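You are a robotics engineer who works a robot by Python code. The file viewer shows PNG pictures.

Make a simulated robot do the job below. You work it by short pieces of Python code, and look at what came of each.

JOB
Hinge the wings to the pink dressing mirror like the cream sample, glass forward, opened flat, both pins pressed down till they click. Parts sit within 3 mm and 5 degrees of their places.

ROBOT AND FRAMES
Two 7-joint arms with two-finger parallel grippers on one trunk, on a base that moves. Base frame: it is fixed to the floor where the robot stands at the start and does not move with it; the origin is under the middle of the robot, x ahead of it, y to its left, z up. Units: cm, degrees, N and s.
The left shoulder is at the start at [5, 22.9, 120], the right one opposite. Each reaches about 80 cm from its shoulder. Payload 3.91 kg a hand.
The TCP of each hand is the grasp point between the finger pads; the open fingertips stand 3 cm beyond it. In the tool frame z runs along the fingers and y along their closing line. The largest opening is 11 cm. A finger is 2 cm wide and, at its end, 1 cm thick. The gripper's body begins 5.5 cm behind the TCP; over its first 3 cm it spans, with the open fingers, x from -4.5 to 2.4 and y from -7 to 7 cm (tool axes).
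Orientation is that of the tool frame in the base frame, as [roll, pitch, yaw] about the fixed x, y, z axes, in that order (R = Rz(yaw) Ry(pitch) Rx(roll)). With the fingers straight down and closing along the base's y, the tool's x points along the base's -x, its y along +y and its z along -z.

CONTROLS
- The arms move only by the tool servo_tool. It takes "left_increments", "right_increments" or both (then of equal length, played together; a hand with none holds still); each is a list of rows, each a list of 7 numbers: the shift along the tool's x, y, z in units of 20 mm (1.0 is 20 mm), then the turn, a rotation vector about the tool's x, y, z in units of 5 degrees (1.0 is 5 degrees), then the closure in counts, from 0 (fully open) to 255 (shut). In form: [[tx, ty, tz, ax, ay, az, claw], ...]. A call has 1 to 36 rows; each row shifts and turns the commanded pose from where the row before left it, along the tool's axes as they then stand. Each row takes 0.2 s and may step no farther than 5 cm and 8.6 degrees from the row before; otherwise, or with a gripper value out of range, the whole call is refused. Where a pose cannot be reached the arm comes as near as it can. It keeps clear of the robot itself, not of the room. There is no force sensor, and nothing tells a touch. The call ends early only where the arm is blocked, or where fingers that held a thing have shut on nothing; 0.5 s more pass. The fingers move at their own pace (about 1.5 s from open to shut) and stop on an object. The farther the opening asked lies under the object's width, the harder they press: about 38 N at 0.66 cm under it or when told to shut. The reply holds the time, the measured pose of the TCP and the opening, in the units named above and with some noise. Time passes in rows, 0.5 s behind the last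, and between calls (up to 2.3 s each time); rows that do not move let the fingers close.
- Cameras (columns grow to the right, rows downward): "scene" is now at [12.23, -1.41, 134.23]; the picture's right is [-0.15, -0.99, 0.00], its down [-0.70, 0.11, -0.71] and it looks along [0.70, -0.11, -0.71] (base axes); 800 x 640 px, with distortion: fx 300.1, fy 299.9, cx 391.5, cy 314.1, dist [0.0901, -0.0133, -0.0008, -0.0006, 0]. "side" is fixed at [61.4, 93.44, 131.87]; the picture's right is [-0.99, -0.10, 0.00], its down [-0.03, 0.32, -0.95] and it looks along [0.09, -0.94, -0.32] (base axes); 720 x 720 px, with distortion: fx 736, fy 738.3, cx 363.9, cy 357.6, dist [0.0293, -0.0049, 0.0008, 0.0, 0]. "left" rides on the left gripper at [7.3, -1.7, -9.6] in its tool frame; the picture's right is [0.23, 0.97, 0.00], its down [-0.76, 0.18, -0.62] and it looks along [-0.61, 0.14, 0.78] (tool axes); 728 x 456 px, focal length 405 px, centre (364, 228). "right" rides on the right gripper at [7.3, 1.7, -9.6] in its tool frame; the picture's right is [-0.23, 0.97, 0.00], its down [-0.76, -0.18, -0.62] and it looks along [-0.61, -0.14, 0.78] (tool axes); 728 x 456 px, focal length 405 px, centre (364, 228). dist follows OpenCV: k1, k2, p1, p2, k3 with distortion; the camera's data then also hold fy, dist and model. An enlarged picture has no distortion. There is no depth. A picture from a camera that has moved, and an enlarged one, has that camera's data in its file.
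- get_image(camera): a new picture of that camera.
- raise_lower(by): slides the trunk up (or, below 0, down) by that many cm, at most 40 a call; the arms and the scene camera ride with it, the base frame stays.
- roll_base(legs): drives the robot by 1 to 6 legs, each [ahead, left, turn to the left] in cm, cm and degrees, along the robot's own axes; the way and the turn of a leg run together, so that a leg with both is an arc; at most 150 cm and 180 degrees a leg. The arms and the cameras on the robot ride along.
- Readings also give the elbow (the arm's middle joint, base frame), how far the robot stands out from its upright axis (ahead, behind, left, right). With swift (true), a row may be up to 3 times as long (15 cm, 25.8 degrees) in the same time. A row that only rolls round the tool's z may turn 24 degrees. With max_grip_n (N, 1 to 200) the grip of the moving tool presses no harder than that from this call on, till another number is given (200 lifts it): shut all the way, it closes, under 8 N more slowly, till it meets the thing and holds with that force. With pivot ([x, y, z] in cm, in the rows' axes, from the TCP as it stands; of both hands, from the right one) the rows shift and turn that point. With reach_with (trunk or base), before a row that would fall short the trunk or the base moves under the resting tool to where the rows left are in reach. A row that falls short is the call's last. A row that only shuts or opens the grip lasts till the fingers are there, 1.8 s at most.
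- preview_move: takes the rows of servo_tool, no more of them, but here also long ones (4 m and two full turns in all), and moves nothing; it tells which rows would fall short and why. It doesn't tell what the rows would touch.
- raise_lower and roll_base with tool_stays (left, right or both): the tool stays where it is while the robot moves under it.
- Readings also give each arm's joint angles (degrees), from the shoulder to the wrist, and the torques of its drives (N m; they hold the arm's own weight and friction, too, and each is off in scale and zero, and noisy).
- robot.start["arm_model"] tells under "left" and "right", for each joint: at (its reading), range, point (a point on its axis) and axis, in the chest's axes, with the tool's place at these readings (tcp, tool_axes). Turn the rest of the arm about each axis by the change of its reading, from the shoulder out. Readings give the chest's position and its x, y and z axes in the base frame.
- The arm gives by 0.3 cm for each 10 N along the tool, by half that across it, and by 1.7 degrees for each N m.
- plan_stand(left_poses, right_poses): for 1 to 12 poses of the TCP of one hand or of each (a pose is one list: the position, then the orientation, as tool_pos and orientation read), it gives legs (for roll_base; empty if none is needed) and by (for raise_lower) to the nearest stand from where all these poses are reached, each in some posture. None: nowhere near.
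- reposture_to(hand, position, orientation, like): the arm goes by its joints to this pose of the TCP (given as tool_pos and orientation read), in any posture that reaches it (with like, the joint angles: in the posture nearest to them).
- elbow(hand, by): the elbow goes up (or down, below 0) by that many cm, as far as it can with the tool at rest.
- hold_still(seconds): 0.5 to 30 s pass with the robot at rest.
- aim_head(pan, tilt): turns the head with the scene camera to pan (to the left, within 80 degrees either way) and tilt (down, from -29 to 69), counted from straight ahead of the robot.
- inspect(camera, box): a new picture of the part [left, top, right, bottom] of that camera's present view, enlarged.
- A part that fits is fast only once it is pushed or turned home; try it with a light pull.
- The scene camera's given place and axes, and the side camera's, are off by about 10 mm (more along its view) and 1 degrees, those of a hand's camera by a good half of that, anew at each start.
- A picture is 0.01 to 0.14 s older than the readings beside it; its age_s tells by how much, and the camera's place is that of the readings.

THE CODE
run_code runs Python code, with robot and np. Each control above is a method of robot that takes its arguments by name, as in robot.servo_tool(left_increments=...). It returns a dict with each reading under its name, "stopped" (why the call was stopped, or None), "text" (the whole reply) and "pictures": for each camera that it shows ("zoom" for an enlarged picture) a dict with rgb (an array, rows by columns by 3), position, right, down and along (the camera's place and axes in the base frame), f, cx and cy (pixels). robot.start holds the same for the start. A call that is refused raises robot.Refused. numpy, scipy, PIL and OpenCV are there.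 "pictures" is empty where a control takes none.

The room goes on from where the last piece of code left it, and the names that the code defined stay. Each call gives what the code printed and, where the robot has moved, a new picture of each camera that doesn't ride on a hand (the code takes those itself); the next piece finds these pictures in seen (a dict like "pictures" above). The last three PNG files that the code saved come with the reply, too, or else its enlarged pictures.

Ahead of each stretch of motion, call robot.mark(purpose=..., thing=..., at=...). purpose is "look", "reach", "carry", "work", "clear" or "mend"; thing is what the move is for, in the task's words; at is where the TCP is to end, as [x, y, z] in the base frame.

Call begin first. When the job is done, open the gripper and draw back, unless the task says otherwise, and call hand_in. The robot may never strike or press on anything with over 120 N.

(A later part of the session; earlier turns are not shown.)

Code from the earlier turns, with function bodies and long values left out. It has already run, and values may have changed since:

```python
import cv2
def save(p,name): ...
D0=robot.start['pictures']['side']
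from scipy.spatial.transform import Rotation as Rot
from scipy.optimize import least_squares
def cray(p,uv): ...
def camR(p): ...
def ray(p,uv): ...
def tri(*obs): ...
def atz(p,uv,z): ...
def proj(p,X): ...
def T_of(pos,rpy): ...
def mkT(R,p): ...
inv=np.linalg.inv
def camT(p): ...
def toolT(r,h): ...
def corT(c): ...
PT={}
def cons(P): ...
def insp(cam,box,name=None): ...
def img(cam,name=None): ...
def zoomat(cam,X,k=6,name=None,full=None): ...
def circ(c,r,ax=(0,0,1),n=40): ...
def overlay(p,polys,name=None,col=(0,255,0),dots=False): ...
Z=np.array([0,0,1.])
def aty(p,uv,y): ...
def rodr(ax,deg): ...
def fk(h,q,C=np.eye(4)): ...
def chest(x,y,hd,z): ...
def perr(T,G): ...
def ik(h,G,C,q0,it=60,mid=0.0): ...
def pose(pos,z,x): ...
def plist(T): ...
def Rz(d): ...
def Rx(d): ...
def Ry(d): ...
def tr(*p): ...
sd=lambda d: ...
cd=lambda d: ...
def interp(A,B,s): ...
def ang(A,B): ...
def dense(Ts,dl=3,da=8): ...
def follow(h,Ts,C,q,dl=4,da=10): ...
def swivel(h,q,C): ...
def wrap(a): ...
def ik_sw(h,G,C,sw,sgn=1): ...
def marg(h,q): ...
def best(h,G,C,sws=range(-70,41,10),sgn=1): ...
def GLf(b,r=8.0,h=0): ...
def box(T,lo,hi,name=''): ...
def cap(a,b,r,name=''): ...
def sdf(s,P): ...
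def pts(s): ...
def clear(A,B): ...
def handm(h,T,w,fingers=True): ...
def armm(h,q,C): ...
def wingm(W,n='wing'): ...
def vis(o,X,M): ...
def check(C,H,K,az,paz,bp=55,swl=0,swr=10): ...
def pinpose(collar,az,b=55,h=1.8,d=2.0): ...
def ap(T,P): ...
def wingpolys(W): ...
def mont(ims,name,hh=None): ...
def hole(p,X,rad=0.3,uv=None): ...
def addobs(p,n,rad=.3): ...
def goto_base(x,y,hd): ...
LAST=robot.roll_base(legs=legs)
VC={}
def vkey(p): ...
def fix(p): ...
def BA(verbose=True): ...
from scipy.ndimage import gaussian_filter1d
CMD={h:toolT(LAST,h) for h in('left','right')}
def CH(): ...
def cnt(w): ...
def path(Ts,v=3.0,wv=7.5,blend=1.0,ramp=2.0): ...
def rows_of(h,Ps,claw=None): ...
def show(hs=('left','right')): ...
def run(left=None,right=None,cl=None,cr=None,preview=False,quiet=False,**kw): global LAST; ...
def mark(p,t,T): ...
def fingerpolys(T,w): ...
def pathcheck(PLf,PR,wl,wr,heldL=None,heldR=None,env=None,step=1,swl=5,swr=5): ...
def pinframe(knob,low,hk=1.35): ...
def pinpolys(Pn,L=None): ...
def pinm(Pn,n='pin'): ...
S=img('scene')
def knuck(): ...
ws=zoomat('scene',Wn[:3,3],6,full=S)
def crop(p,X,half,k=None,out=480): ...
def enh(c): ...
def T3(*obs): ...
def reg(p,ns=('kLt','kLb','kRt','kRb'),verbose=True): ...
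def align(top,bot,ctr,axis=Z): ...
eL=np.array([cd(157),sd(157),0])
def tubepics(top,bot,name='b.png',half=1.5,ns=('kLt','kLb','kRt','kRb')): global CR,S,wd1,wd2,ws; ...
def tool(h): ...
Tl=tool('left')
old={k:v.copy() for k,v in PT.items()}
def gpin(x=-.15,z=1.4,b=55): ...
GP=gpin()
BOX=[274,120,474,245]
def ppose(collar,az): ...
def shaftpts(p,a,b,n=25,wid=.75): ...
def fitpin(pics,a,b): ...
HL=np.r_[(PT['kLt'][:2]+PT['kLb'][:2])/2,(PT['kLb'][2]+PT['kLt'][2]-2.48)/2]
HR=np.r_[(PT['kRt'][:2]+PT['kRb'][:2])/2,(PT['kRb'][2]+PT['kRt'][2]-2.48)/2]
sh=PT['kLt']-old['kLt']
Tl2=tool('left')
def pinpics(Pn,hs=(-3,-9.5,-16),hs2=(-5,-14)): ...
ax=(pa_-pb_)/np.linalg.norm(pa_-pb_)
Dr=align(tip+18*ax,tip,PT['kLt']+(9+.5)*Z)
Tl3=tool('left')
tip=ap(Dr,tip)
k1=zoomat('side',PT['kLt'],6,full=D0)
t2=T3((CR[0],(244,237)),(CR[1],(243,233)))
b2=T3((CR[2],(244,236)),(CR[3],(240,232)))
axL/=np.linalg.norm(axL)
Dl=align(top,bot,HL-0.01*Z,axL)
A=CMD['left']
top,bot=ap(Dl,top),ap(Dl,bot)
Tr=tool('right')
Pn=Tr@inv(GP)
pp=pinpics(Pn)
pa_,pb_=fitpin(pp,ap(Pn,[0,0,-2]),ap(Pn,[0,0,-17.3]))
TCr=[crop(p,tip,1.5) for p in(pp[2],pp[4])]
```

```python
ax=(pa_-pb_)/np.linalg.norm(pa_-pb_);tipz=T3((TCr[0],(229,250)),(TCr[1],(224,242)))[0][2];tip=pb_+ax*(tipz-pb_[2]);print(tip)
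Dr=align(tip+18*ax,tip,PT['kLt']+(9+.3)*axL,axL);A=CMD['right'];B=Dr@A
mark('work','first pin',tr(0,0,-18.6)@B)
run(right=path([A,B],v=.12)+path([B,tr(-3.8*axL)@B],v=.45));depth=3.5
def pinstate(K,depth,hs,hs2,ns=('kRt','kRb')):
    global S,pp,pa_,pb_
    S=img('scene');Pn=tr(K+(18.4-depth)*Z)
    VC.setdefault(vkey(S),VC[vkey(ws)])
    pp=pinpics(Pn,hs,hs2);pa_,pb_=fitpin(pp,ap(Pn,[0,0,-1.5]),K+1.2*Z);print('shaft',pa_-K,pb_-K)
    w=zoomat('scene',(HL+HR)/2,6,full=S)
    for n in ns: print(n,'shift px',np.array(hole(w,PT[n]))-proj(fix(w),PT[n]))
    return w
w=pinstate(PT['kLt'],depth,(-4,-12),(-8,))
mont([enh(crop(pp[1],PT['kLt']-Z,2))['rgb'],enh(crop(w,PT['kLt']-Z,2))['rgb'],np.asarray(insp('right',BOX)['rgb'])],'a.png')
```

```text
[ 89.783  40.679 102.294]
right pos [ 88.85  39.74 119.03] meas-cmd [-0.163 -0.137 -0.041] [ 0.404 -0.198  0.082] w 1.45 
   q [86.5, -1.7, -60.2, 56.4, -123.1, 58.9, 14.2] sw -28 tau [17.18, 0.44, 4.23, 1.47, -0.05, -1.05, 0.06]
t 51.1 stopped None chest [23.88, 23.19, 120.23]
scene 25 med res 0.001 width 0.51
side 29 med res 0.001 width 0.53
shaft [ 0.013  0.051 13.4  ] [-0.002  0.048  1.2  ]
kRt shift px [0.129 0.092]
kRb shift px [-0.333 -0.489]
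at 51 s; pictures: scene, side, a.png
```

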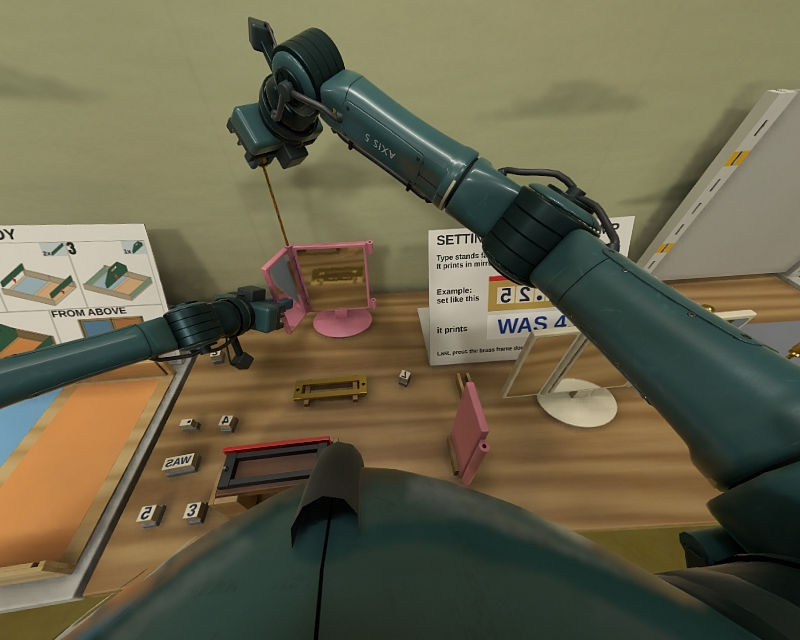

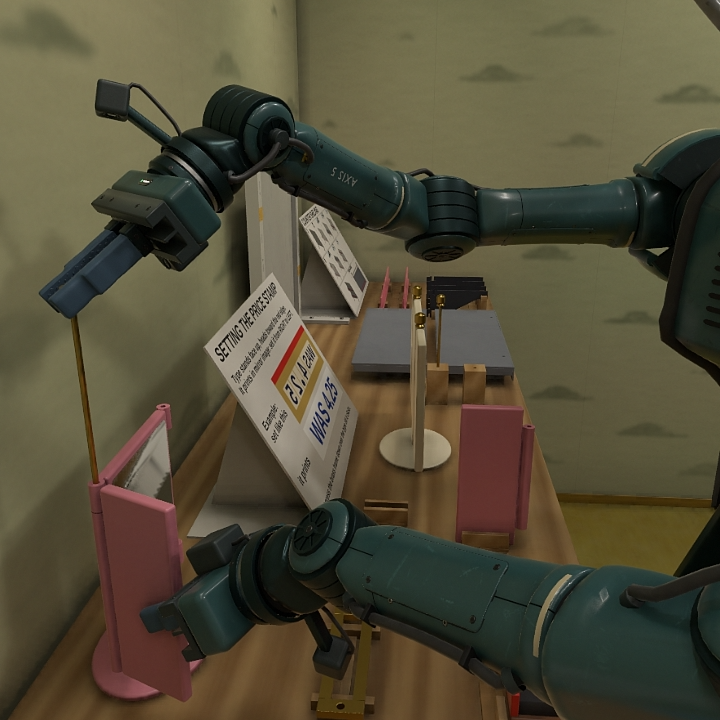

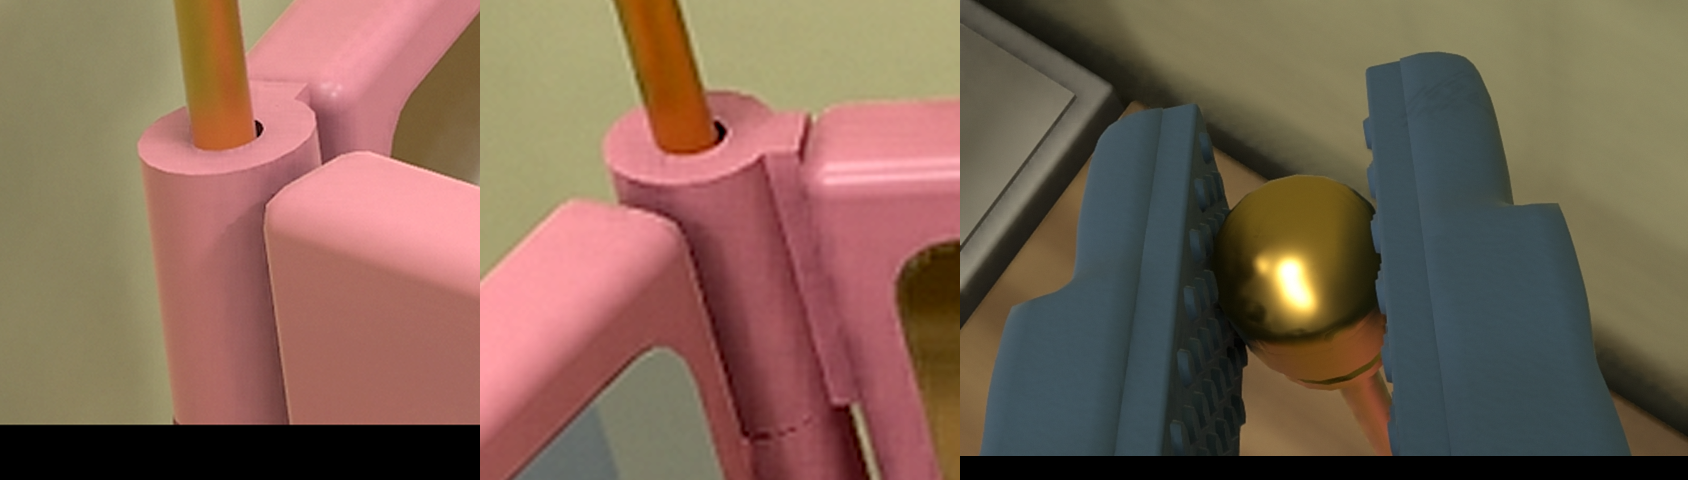

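```python
CMD['right']=mkT(Rot.from_rotvec(np.radians([.36,-.12,0])).as_matrix()@CMD['right'][:3,:3],CMD['right'][:3,3]);A=CMD['right']
run(right=path([A,tr(-.01,-.05,-1)@A,tr(-.01,-.06,-7.5)@A],v=.7));depth+=7.5
w=pinstate(PT['kLt'],depth,(-4,),(-4,))
mont([enh(crop(pp[0],PT['kLt']+Z,2))['rgb'],enh(crop(w,PT['kLt']-Z,2))['rgb'],np.asarray(insp('right',BOX)['rgb'])],'a.png')
```

```text
right pos [ 88.63  39.68 112.01] meas-cmd [-0.373 -0.137  0.439] [ 0.054 -0.493  0.073] w 1.45 
   q [78.9, 0.7, -63.6, 60.8, -127.8, 53.2, 16.8] sw -28 tau [11.66, 0.72, 1.67, 0.36, 0.3, 0.47, 0.01]
t 54.0 stopped None chest [23.83, 23.18, 120.23]
scene 25 med res 0.001 width 0.51
side 25 med res 0.001 width 0.53
shaft [-0.093 -0.035  5.9  ] [-0.064 -0.02   1.2  ]
kRt shift px [0.074 0.339]
kRb shift px [-0.242 -0.287]
at 54 s; pictures: scene, side, a.png
```

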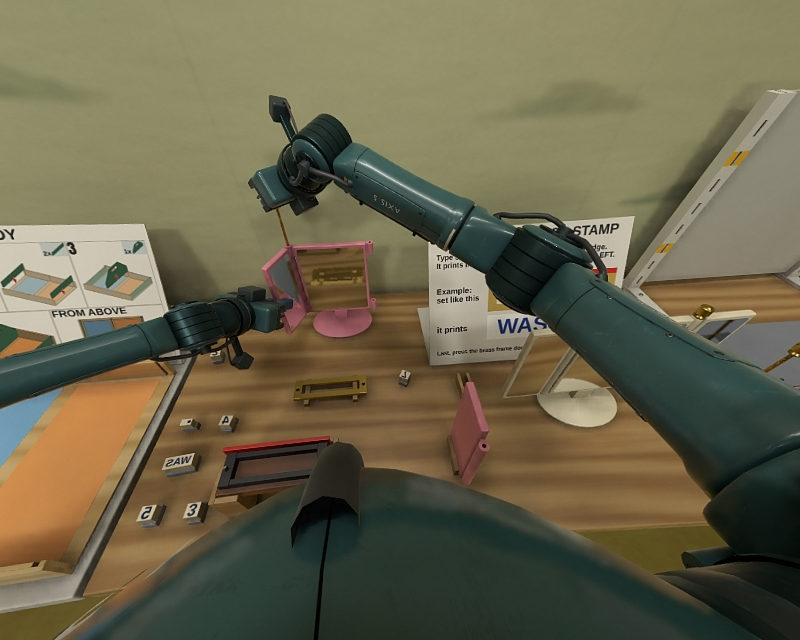

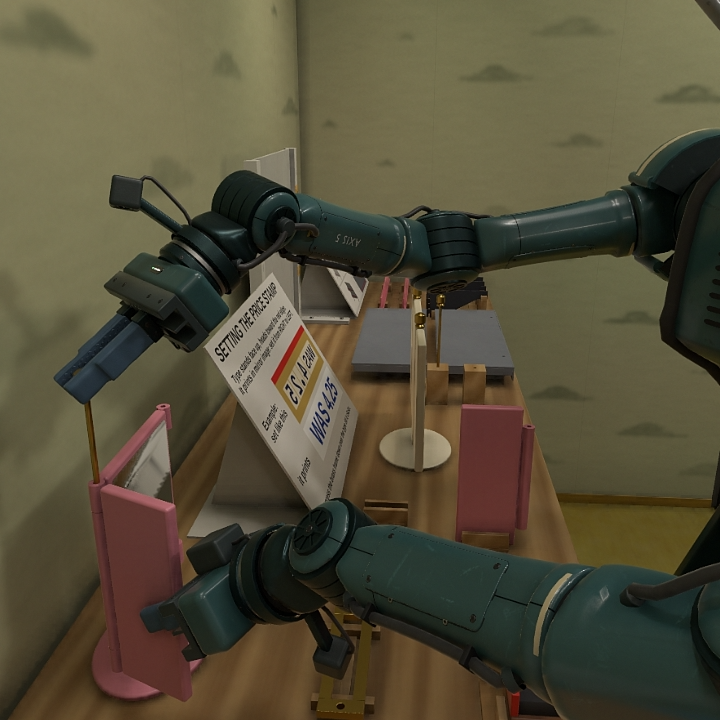

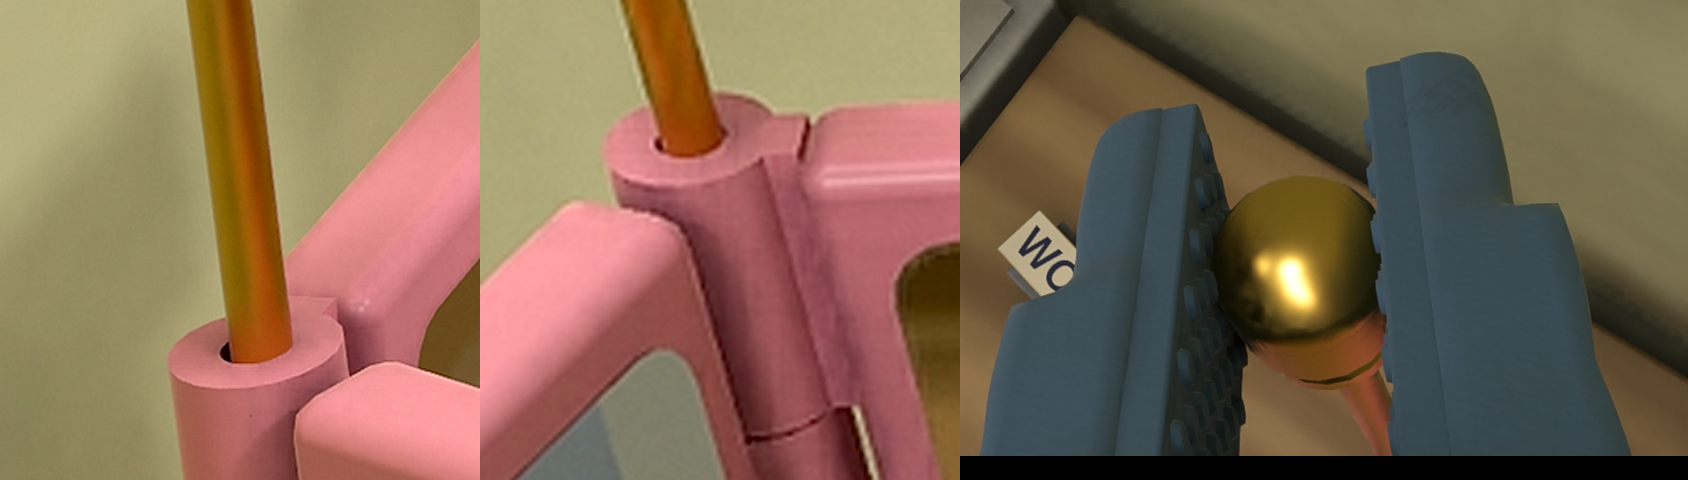

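```python
def force(h,tau0,pt=None):
    T,P,X=fk(h,LAST[h+'_joint angles'],CH());pt=T[:3,3] if pt is None else ap(T,pt)
    J=np.cross(X,(pt-P)/100);sg=np.array([.4,.5,.25,.25,.08,.08,.08]);d=np.array(LAST[h+'_joint torques'])-tau0
    F=np.linalg.lstsq(J/sg[:,None],-d/sg,rcond=None)[0];return F,np.sqrt(np.diag(inv((J/sg[:,None]).T@(J/sg[:,None]))))
TAU0=np.array([17.2,0.9,4.2,1.5,0,-1.08,0]);TAUL=np.array([13.6,1.5,7.0,1.8,-.6,-.6,0])
print(force('right',TAU0,[0,0,1.4]),force('left',TAUL));show()
Tr4=tool('right');print(Tr4[:3,3]-CMD['right'][:3,3],np.degrees(Rot.from_matrix(Tr4[:3,:3]@CMD['right'][:3,:3].T).as_rotvec()))
tubepics(top,bot,ns=('kRt','kRb'))
```

```text
(array([1.916, 1.476, 7.836]), array([0.755, 0.75 , 0.496])) (array([ 0.568, -0.016, -0.44 ]), array([1.463, 0.692, 0.857]))
left pos [82.04 43.64 92.45] meas-cmd [-0.171  0.105  0.055] [-0.018  0.137 -0.114] w 1.18 
   q [67.3, 46.4, -91.4, 94.8, -156.6, 26.5, -121.2] sw 1 tau [13.81, 1.63, 7.06, 1.88, -0.54, -0.67, 0.03]
right pos [ 88.63  39.68 112.01] meas-cmd [-0.373 -0.137  0.439] [ 0.054 -0.493  0.073] w 1.45 
   q [78.9, 0.7, -63.6, 60.8, -127.8, 53.2, 16.8] sw -28 tau [11.66, 0.72, 1.67, 0.36, 0.3, 0.47, 0.01]
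t 54.0 stopped None chest [23.83, 23.18, 120.23]
[-0.298 -0.082  0.34 ] [ 0.153 -0.403  0.037]
reg [-0.014 -0.021 -0.068 -0.015 -0.005 -0.01 ] [-0.066 -0.301  0.063  0.335]
at 54 s; pictures: b.png
```

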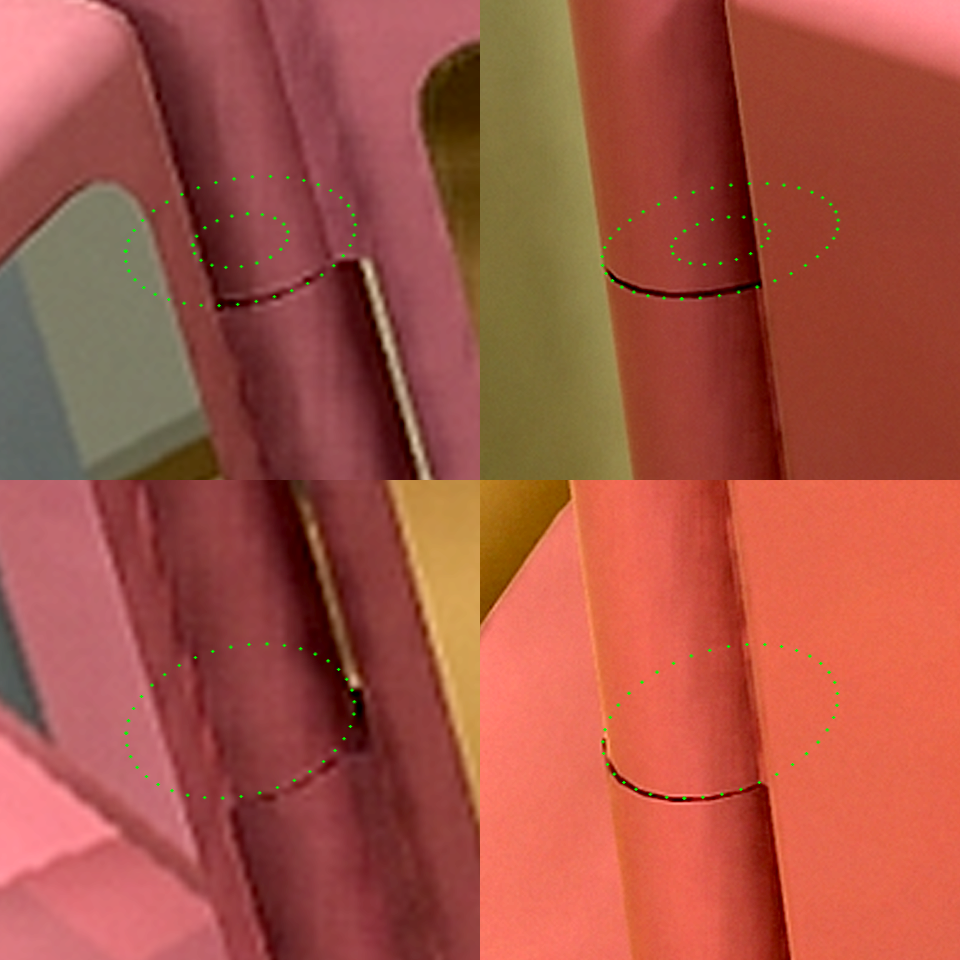

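```python
def about(p,rv): return tr(p)@mkT(Rot.from_rotvec(np.radians(rv)).as_matrix(),[0,0,0])@tr(-np.array(p))
A=CMD['right'];kn=ap(A,[0,0,1.4])
B=tr(.13,.07,0)@about(kn,.3*np.array([-sd(25),cd(25),0]))@A
run(right=path([A,B],v=.06));print(force('right',TAU0,[0,0,1.4])[0])
w=pinstate(PT['kLt'],depth,(-4,),(-4,))
Tr5=tool('right');print(Tr5[:3,3]-Tr4[:3,3])
```

```text
right pos [ 88.99  39.89 111.9 ] meas-cmd [-0.146  0.001  0.324] [-0.193 -0.148  0.12 ] w 1.45 
   q [79.2, 0.1, -63.6, 59.4, -127.1, 53.3, 16.0] sw -28 tau [14.09, -0.22, 2.68, 0.12, 0.17, -0.07, -0.05]
t 55.1 stopped None chest [23.86, 23.03, 120.2]
[0.502 0.523 5.287]
scene 25 med res 0.001 width 0.51
side 25 med res 0.001 width 0.53
shaft [0.004 0.045 5.9  ] [-0.001  0.036  1.2  ]
kRt shift px [-0.183  0.577]
kRb shift px [-0.167 -0.127]
[0.127 0.247 0.046]
at 55 s; pictures: scene, side, 232_zoom.png, 233_zoom.png, 234_zoom.png
```

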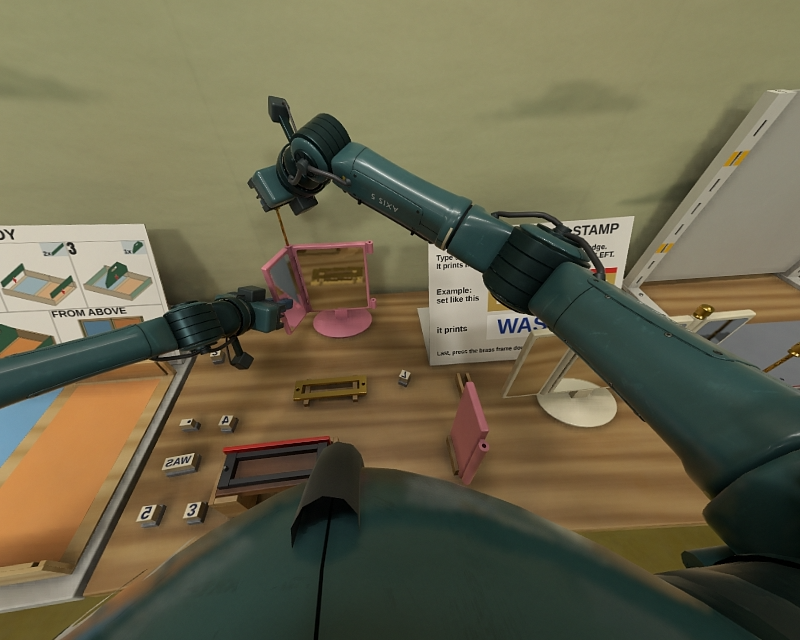

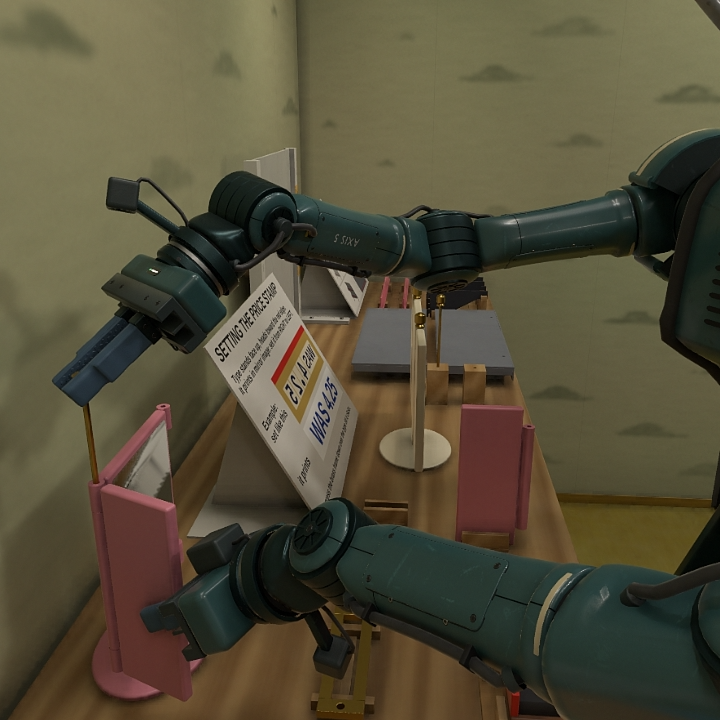

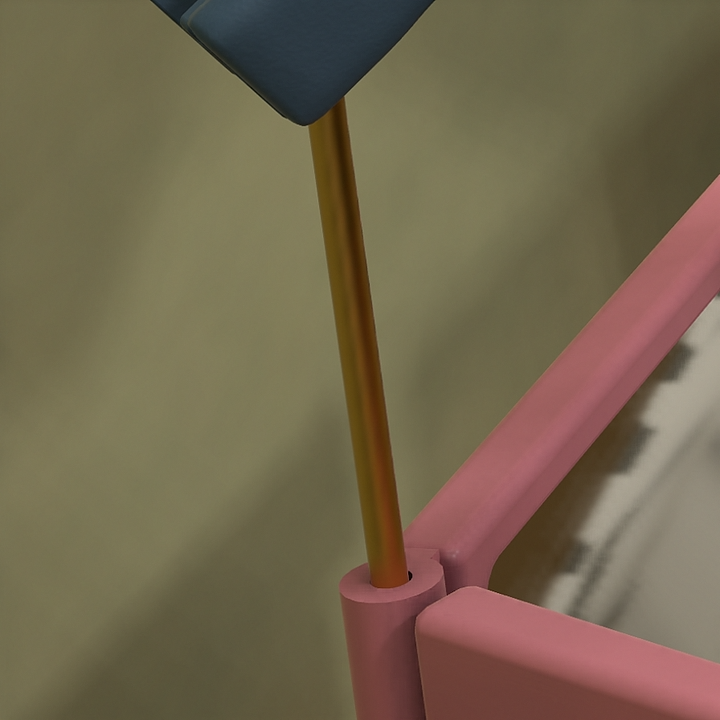

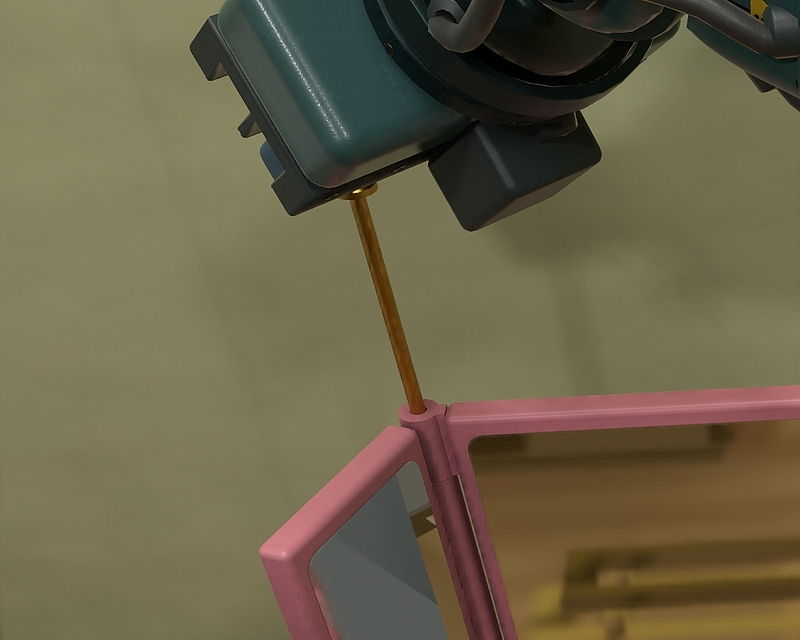

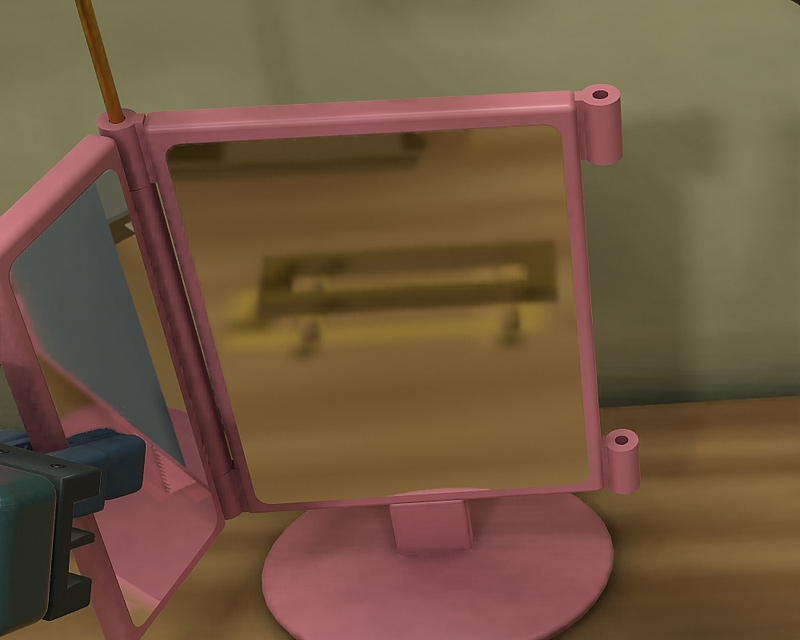

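```python
A=CMD['right'];run(right=path([A,tr(0,-.01,-1.2)@A],v=.3));depth+=1.2;print(force('right',TAU0,[0,0,1.4])[0])
w=pinstate(PT['kLt'],depth,(-4,),(-4,))
Tr6=tool('right');print(Tr6[:3,3]-Tr5[:3,3])
mont([enh(crop(pp[0],PT['kLt']+2*Z,4))['rgb'],enh(crop(pp[1],PT['kLt']+3*Z,5))['rgb'],np.asarray(insp('right',BOX)['rgb'])],'a.png')
```

```text
right pos [ 88.93  39.87 110.73] meas-cmd [-0.206 -0.009  0.354] [-0.193 -0.148  0.12 ] w 1.45 
   q [78.1, 0.3, -64.1, 59.7, -127.7, 52.3, 16.2] sw -28 tau [12.92, 0.06, 2.66, 0.16, 0.08, -0.03, -0.07]
t 56.7 stopped None chest [23.86, 23.03, 120.2]
[-0.248  0.053  6.124]
scene 25 med res 0.001 width 0.51
side 25 med res 0.001 width 0.53
shaft [0.025 0.03  4.7  ] [0.019 0.021 1.2  ]
kRt shift px [0.271 0.2  ]
kRb shift px [ 0.242 -0.382]
[ 0.165 -0.173 -1.077]
at 57 s; pictures: scene, side, a.png
```

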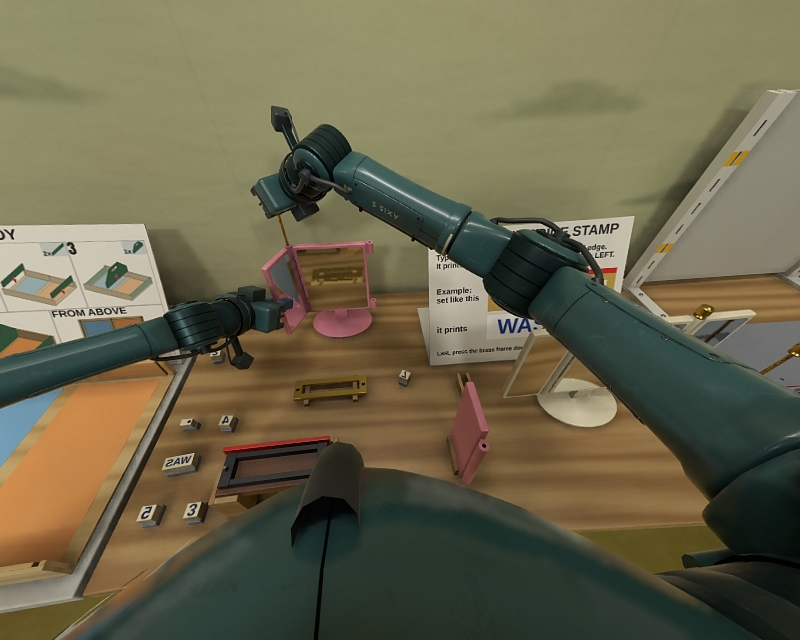

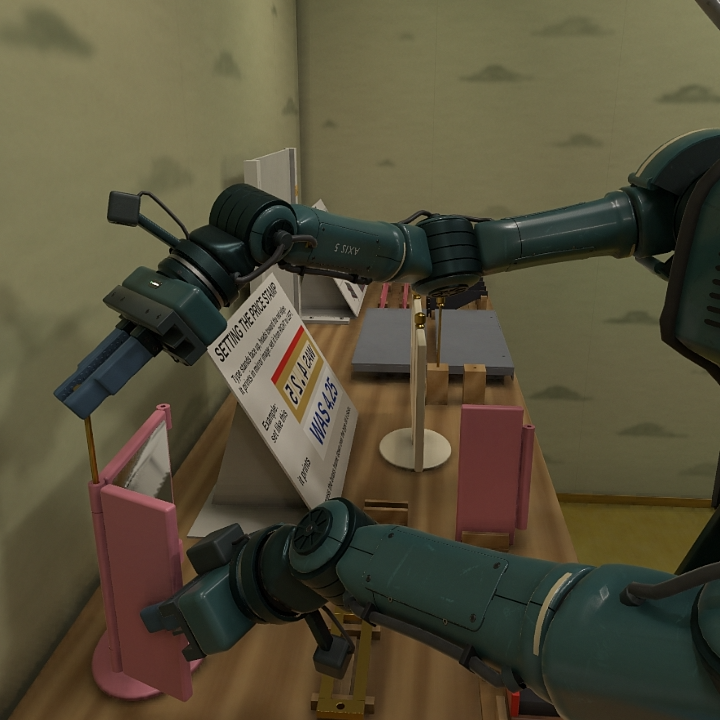

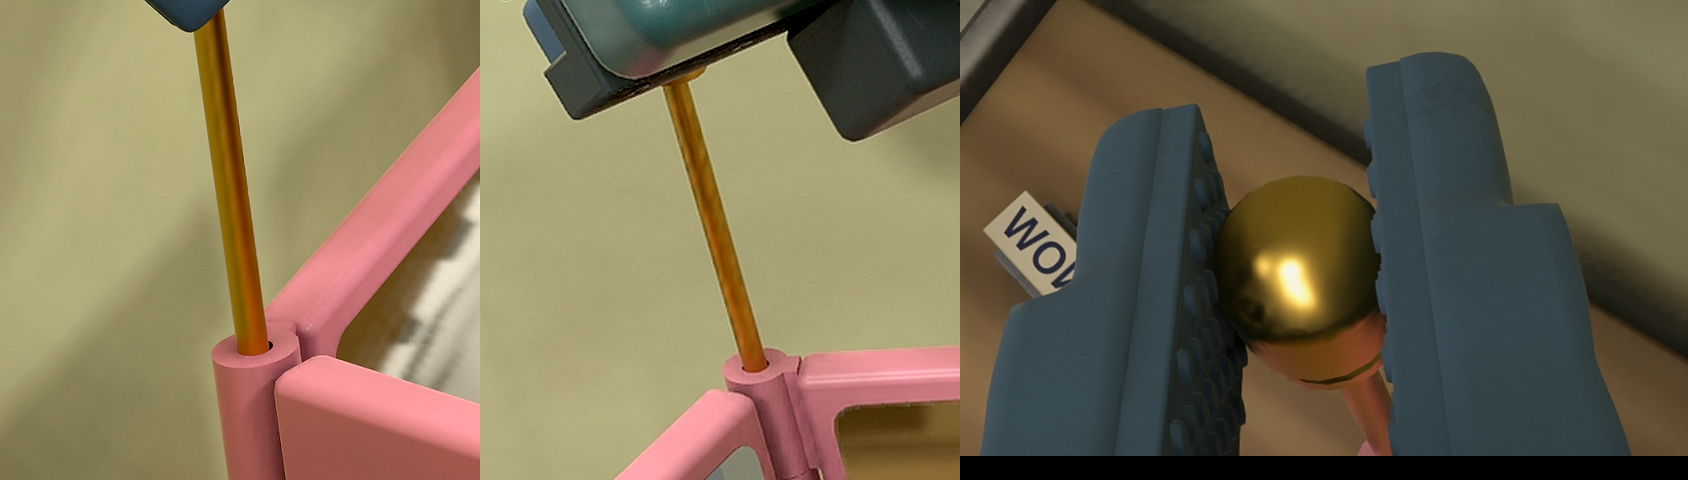

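```python
A=CMD['right'];run(right=path([A,tr(0,-.01,-5.6)@A],v=.6));depth+=5.6;print(force('right',TAU0,[0,0,1.4])[0],force('left',TAUL)[0])
def headpics(K,name='a.png',ns=('kRt','kRb')):
    global S
    S=img('scene');VC.setdefault(vkey(S),VC[vkey(ws)]);w=zoomat('scene',(HL+HR)/2+2*Z,6,full=S);d=zoomat('side',K,6,full=D0)
    for n in ns: print(n,'shift px',np.array(hole(w,PT[n]))-proj(fix(w),PT[n]))
    mont([enh(crop(d,K+Z,3))['rgb'],enh(crop(w,K,3))['rgb'],np.asarray(insp('right',BOX)['rgb'])],name);return w,d
headpics(PT['kLt']);
```

```text
right pos [ 88.88  39.8  105.05] meas-cmd [-0.256 -0.069  0.274] [-0.01  -0.249  0.301] w 1.45 
   q [72.8, 0.8, -66.3, 59.3, -131.0, 47.0, 16.8] sw -29 tau [12.8, -0.62, 2.49, 0.46, 0.09, -0.04, -0.08]
t 59.4 stopped None chest [23.86, 23.03, 120.2]
[ 0.134 -0.583  6.266] [ 1.17  -0.023 -1.241]
kRt shift px [  4.82  -14.867]
kRb shift px [ 0.131 -0.189]
at 59 s; pictures: scene, side, a.png
```

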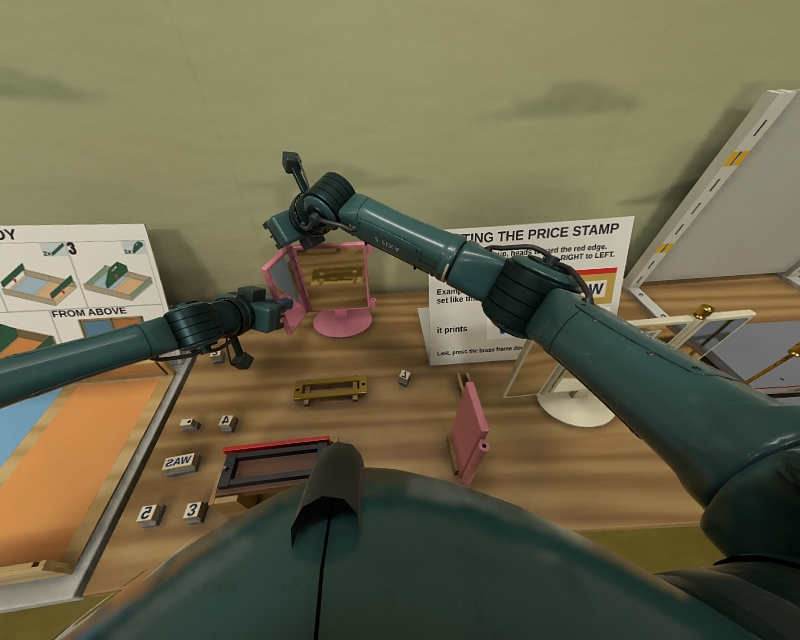

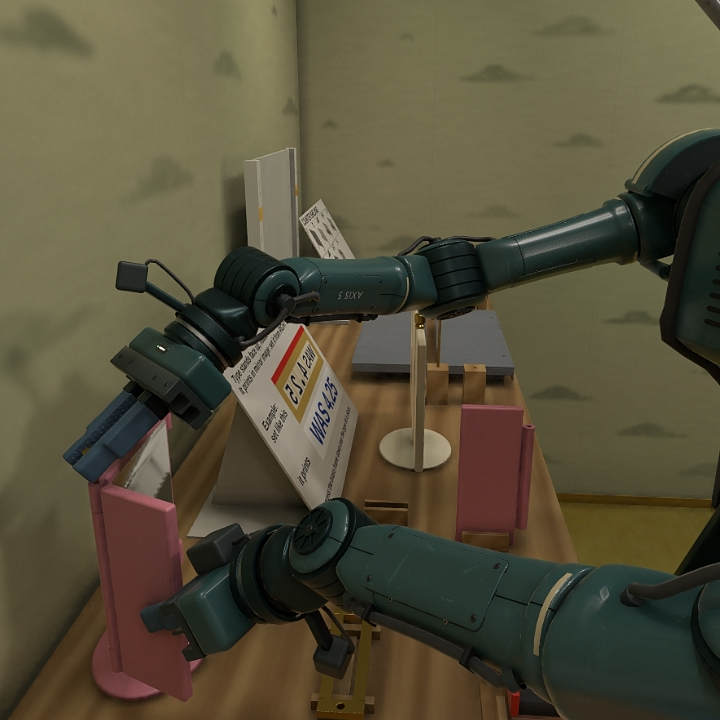

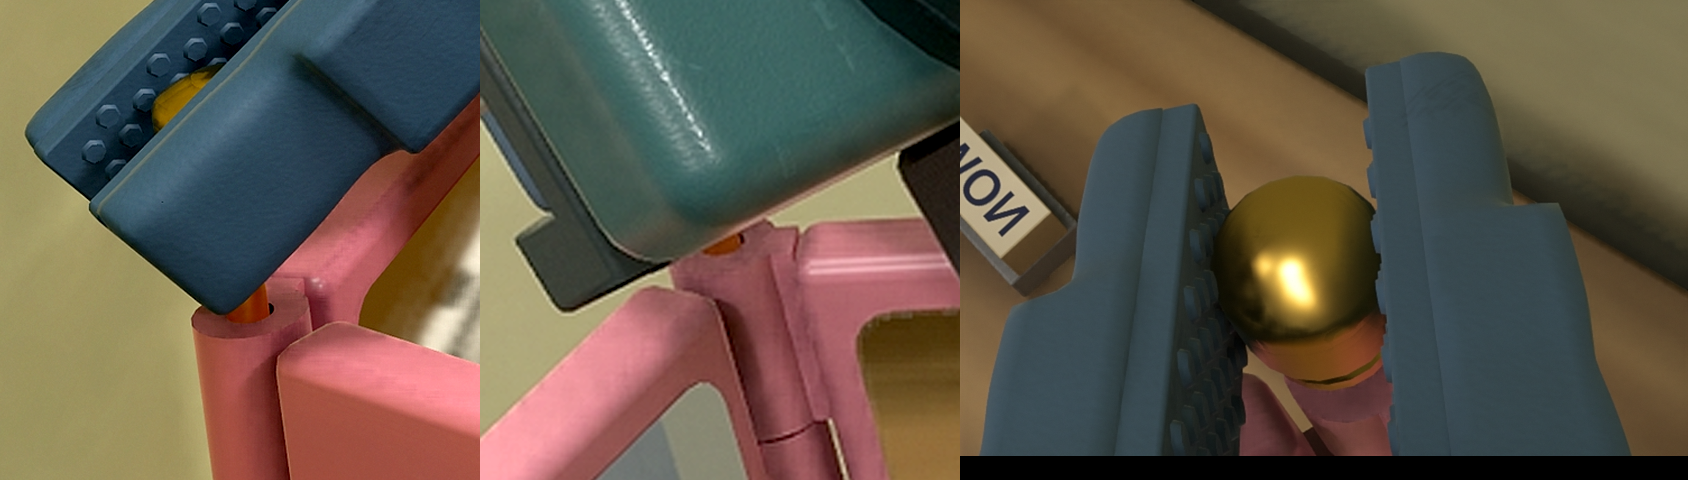

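```python
def track(p0,p1,X,half=.7):
    q=fix(p0);u=proj(q,X);s=p0['f']/((X-q['position'])@q['along']);r=int(half*s);u0=np.round(u).astype(int)
    g0=np.asarray(p0['rgb']).astype('f4');g1=np.asarray(p1['rgb']).astype('f4')
    m=cv2.matchTemplate(g1,g0[u0[1]-r:u0[1]+r+1,u0[0]-r:u0[0]+r+1],cv2.TM_CCOEFF_NORMED);j,i=np.unravel_index(m.argmax(),m.shape)
    d=np.array([i+r,j+r])-u0;J=np.array([proj(q,X+e)-u for e in(np.array([cd(35),sd(35),0]),Z)]).T
    return np.linalg.solve(J,d),m.max()
dref=zoomat('side',PT['kLt'],6,full=D0);XK=PT['kLt']+[0.3,0,3.0]
FW=np.array([cd(35),sd(35),0])
def press(dz,dF):
    A=CMD['right'];kn=ap(A,[0,0,1.4])
    B=tr(-dz*Z+.022*dF*FW)@about(kn,.045*dF*np.cross(Z,FW))@A
    run(right=path([A,B],v=.25));print('F',force('right',TAU0,[0,0,1.4])[0],'left',force('left',TAUL)[0])
press(1.3,4)
w,d=headpics(PT['kLt'],ns=('kRb',));print(track(dref,d,XK))
```

```text
right pos [ 88.82  39.72 104.12] meas-cmd [-0.391 -0.201  0.64 ] [ 0.041 -0.59   0.157] w 1.45 
   q [71.7, 0.6, -66.8, 58.8, -131.7, 45.8, 16.8] sw -29 tau [11.73, -0.25, 2.0, 0.51, 0.23, 0.21, 0.08]
t 61.1 stopped None chest [23.83, 23.02, 120.2]
F [ 1.342 -0.14   7.364] left [ 1.974 -0.651 -1.424]
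kRb shift px [ 0.119 -0.227]
(array([-0.019, -1.193]), np.float32(0.97009796))
at 61 s; pictures: scene, side, a.png
```

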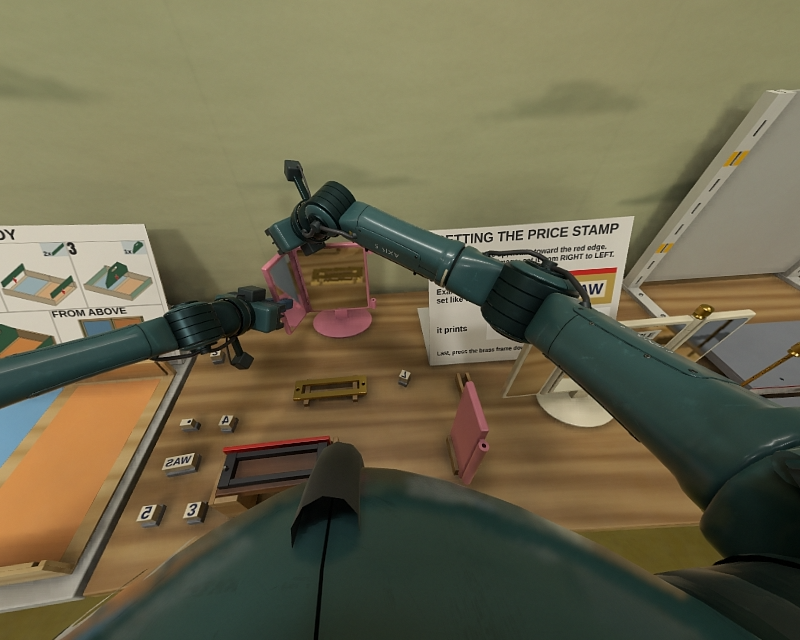

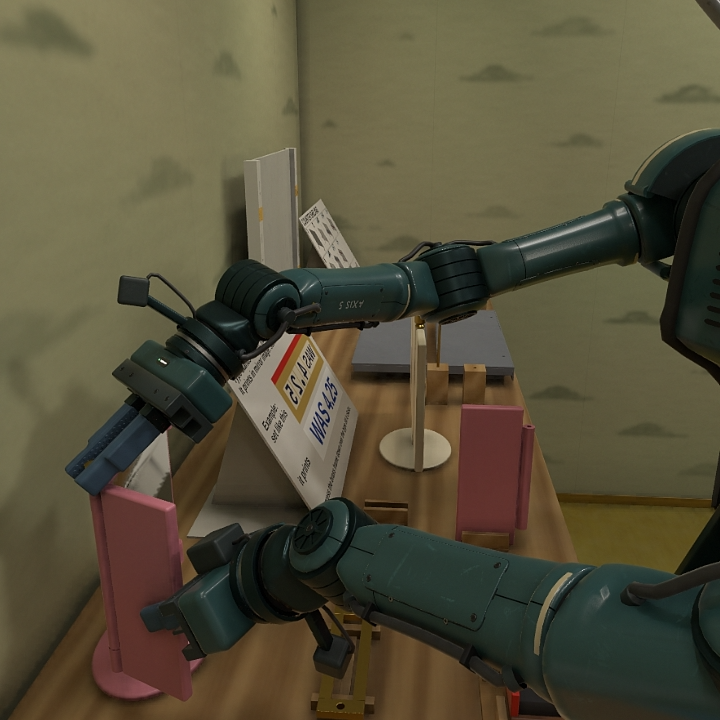

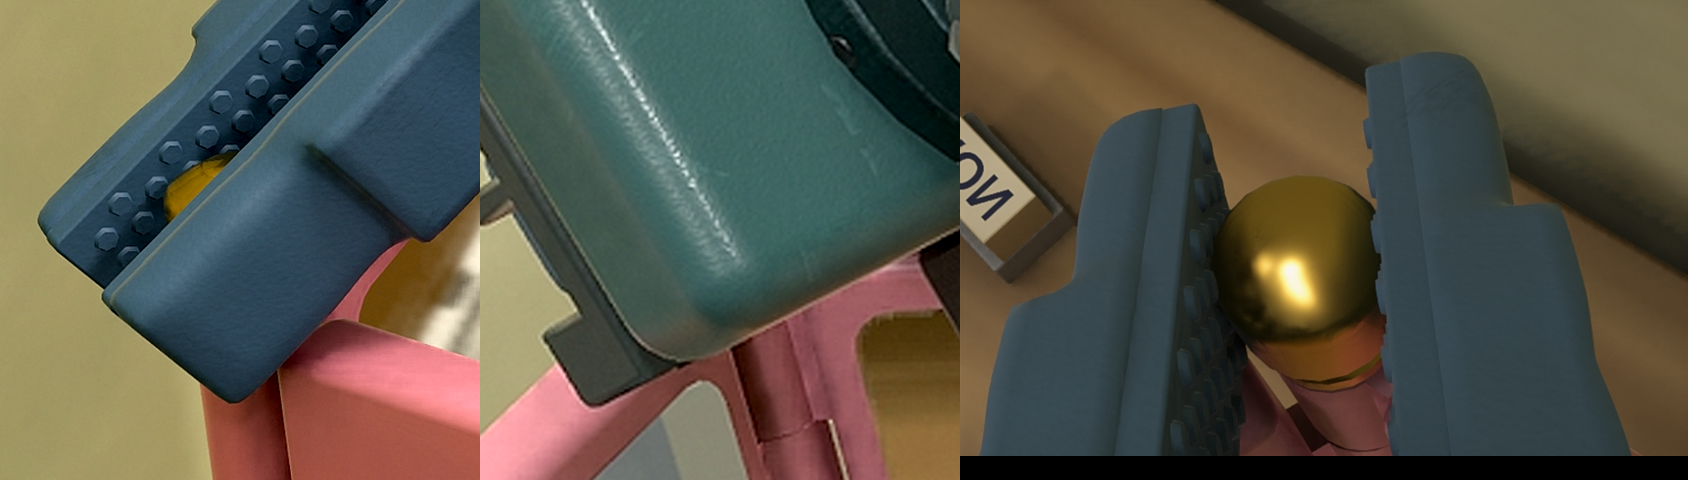

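```python
press(.6,9)
w,d=headpics(PT['kLt'],ns=('kRb',));print(track(dref,d,XK))
```

```text
right pos [ 88.92  39.85 103.97] meas-cmd [-0.457 -0.188  1.082] [ 0.244 -0.809  0.239] w 1.45 
   q [71.8, 0.3, -66.7, 58.0, -131.0, 45.5, 15.9] sw -29 tau [7.42, 0.51, -0.53, -2.08, 0.53, 1.26, 0.13]
t 62.7 stopped None chest [23.7, 22.95, 120.21]
F [-1.092 -1.967 15.904] left [ 1.414  1.022 -0.709]
kRb shift px [-0.652 -1.219]
(array([ 0.051, -1.222]), np.float32(0.967272))
at 63 s; pictures: scene, side, a.png
```

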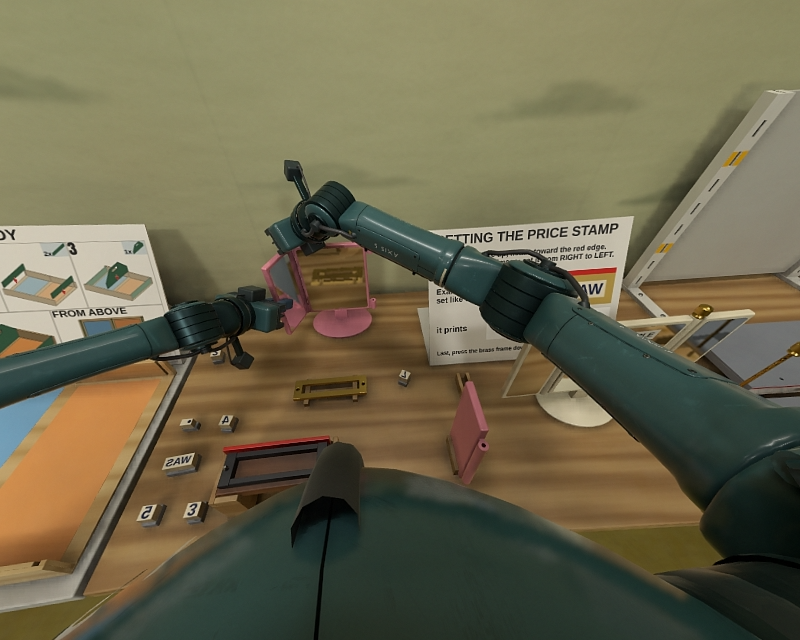

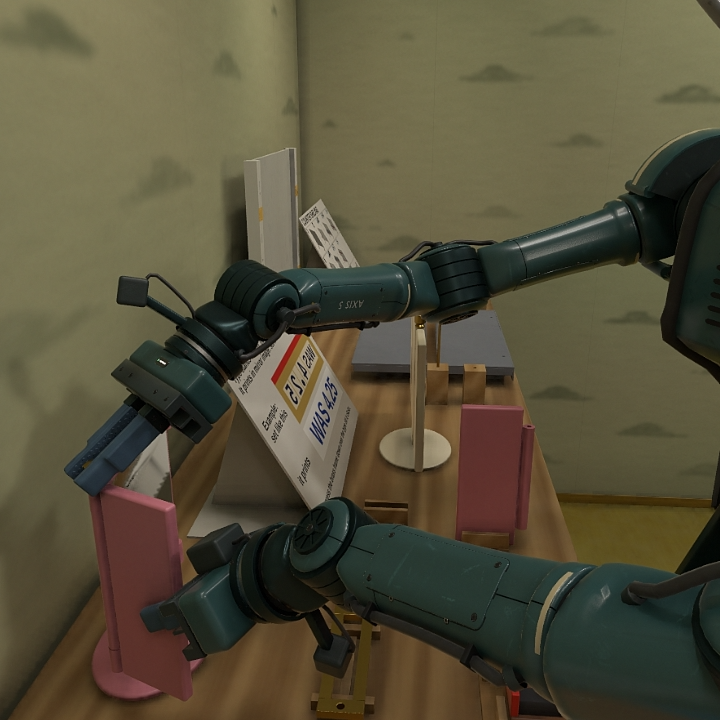

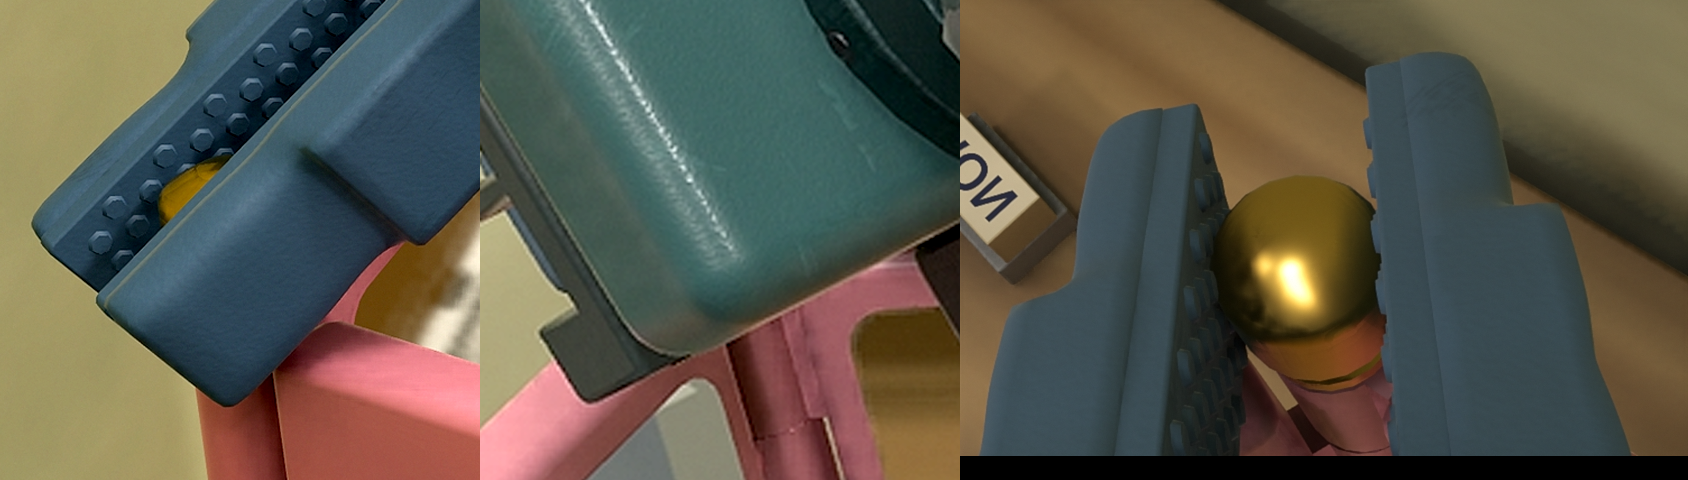

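```python
A=CMD['right'];kn=ap(A,[0,0,1.4])
B=tr(1.42*Z-.58*FW)@about(kn,-1.15*np.cross(Z,FW))@A
run(right=path([A,B],v=.3));print('F',force('right',TAU0,[0,0,1.4])[0],'left',force('left',TAUL)[0])
w,d=headpics(PT['kLt'],ns=('kRb',));print(track(dref,d,XK),track(dref,d,PT['kLt']-2.5*Z))
```

```text
right pos [ 88.7   39.53 103.89] meas-cmd [-0.189 -0.166 -0.395] [-0.053 -0.069  0.1  ] w 1.45 
   q [71.4, 1.4, -66.8, 60.5, -132.3, 45.9, 17.8] sw -29 tau [18.56, -0.63, 4.74, 2.57, -0.07, -0.59, 0.05]
t 64.4 stopped None chest [23.95, 23.13, 120.2]
F [ 6.171  5.512 -3.425] left [ 0.016 -1.611 -1.04 ]
kRb shift px [-0.038 -0.224]
(array([-0.205, -1.176]), np.float32(0.9754217)) (array([-0.068, -0.003]), np.float32(0.91449493))
at 64 s; pictures: scene, side, a.png
```

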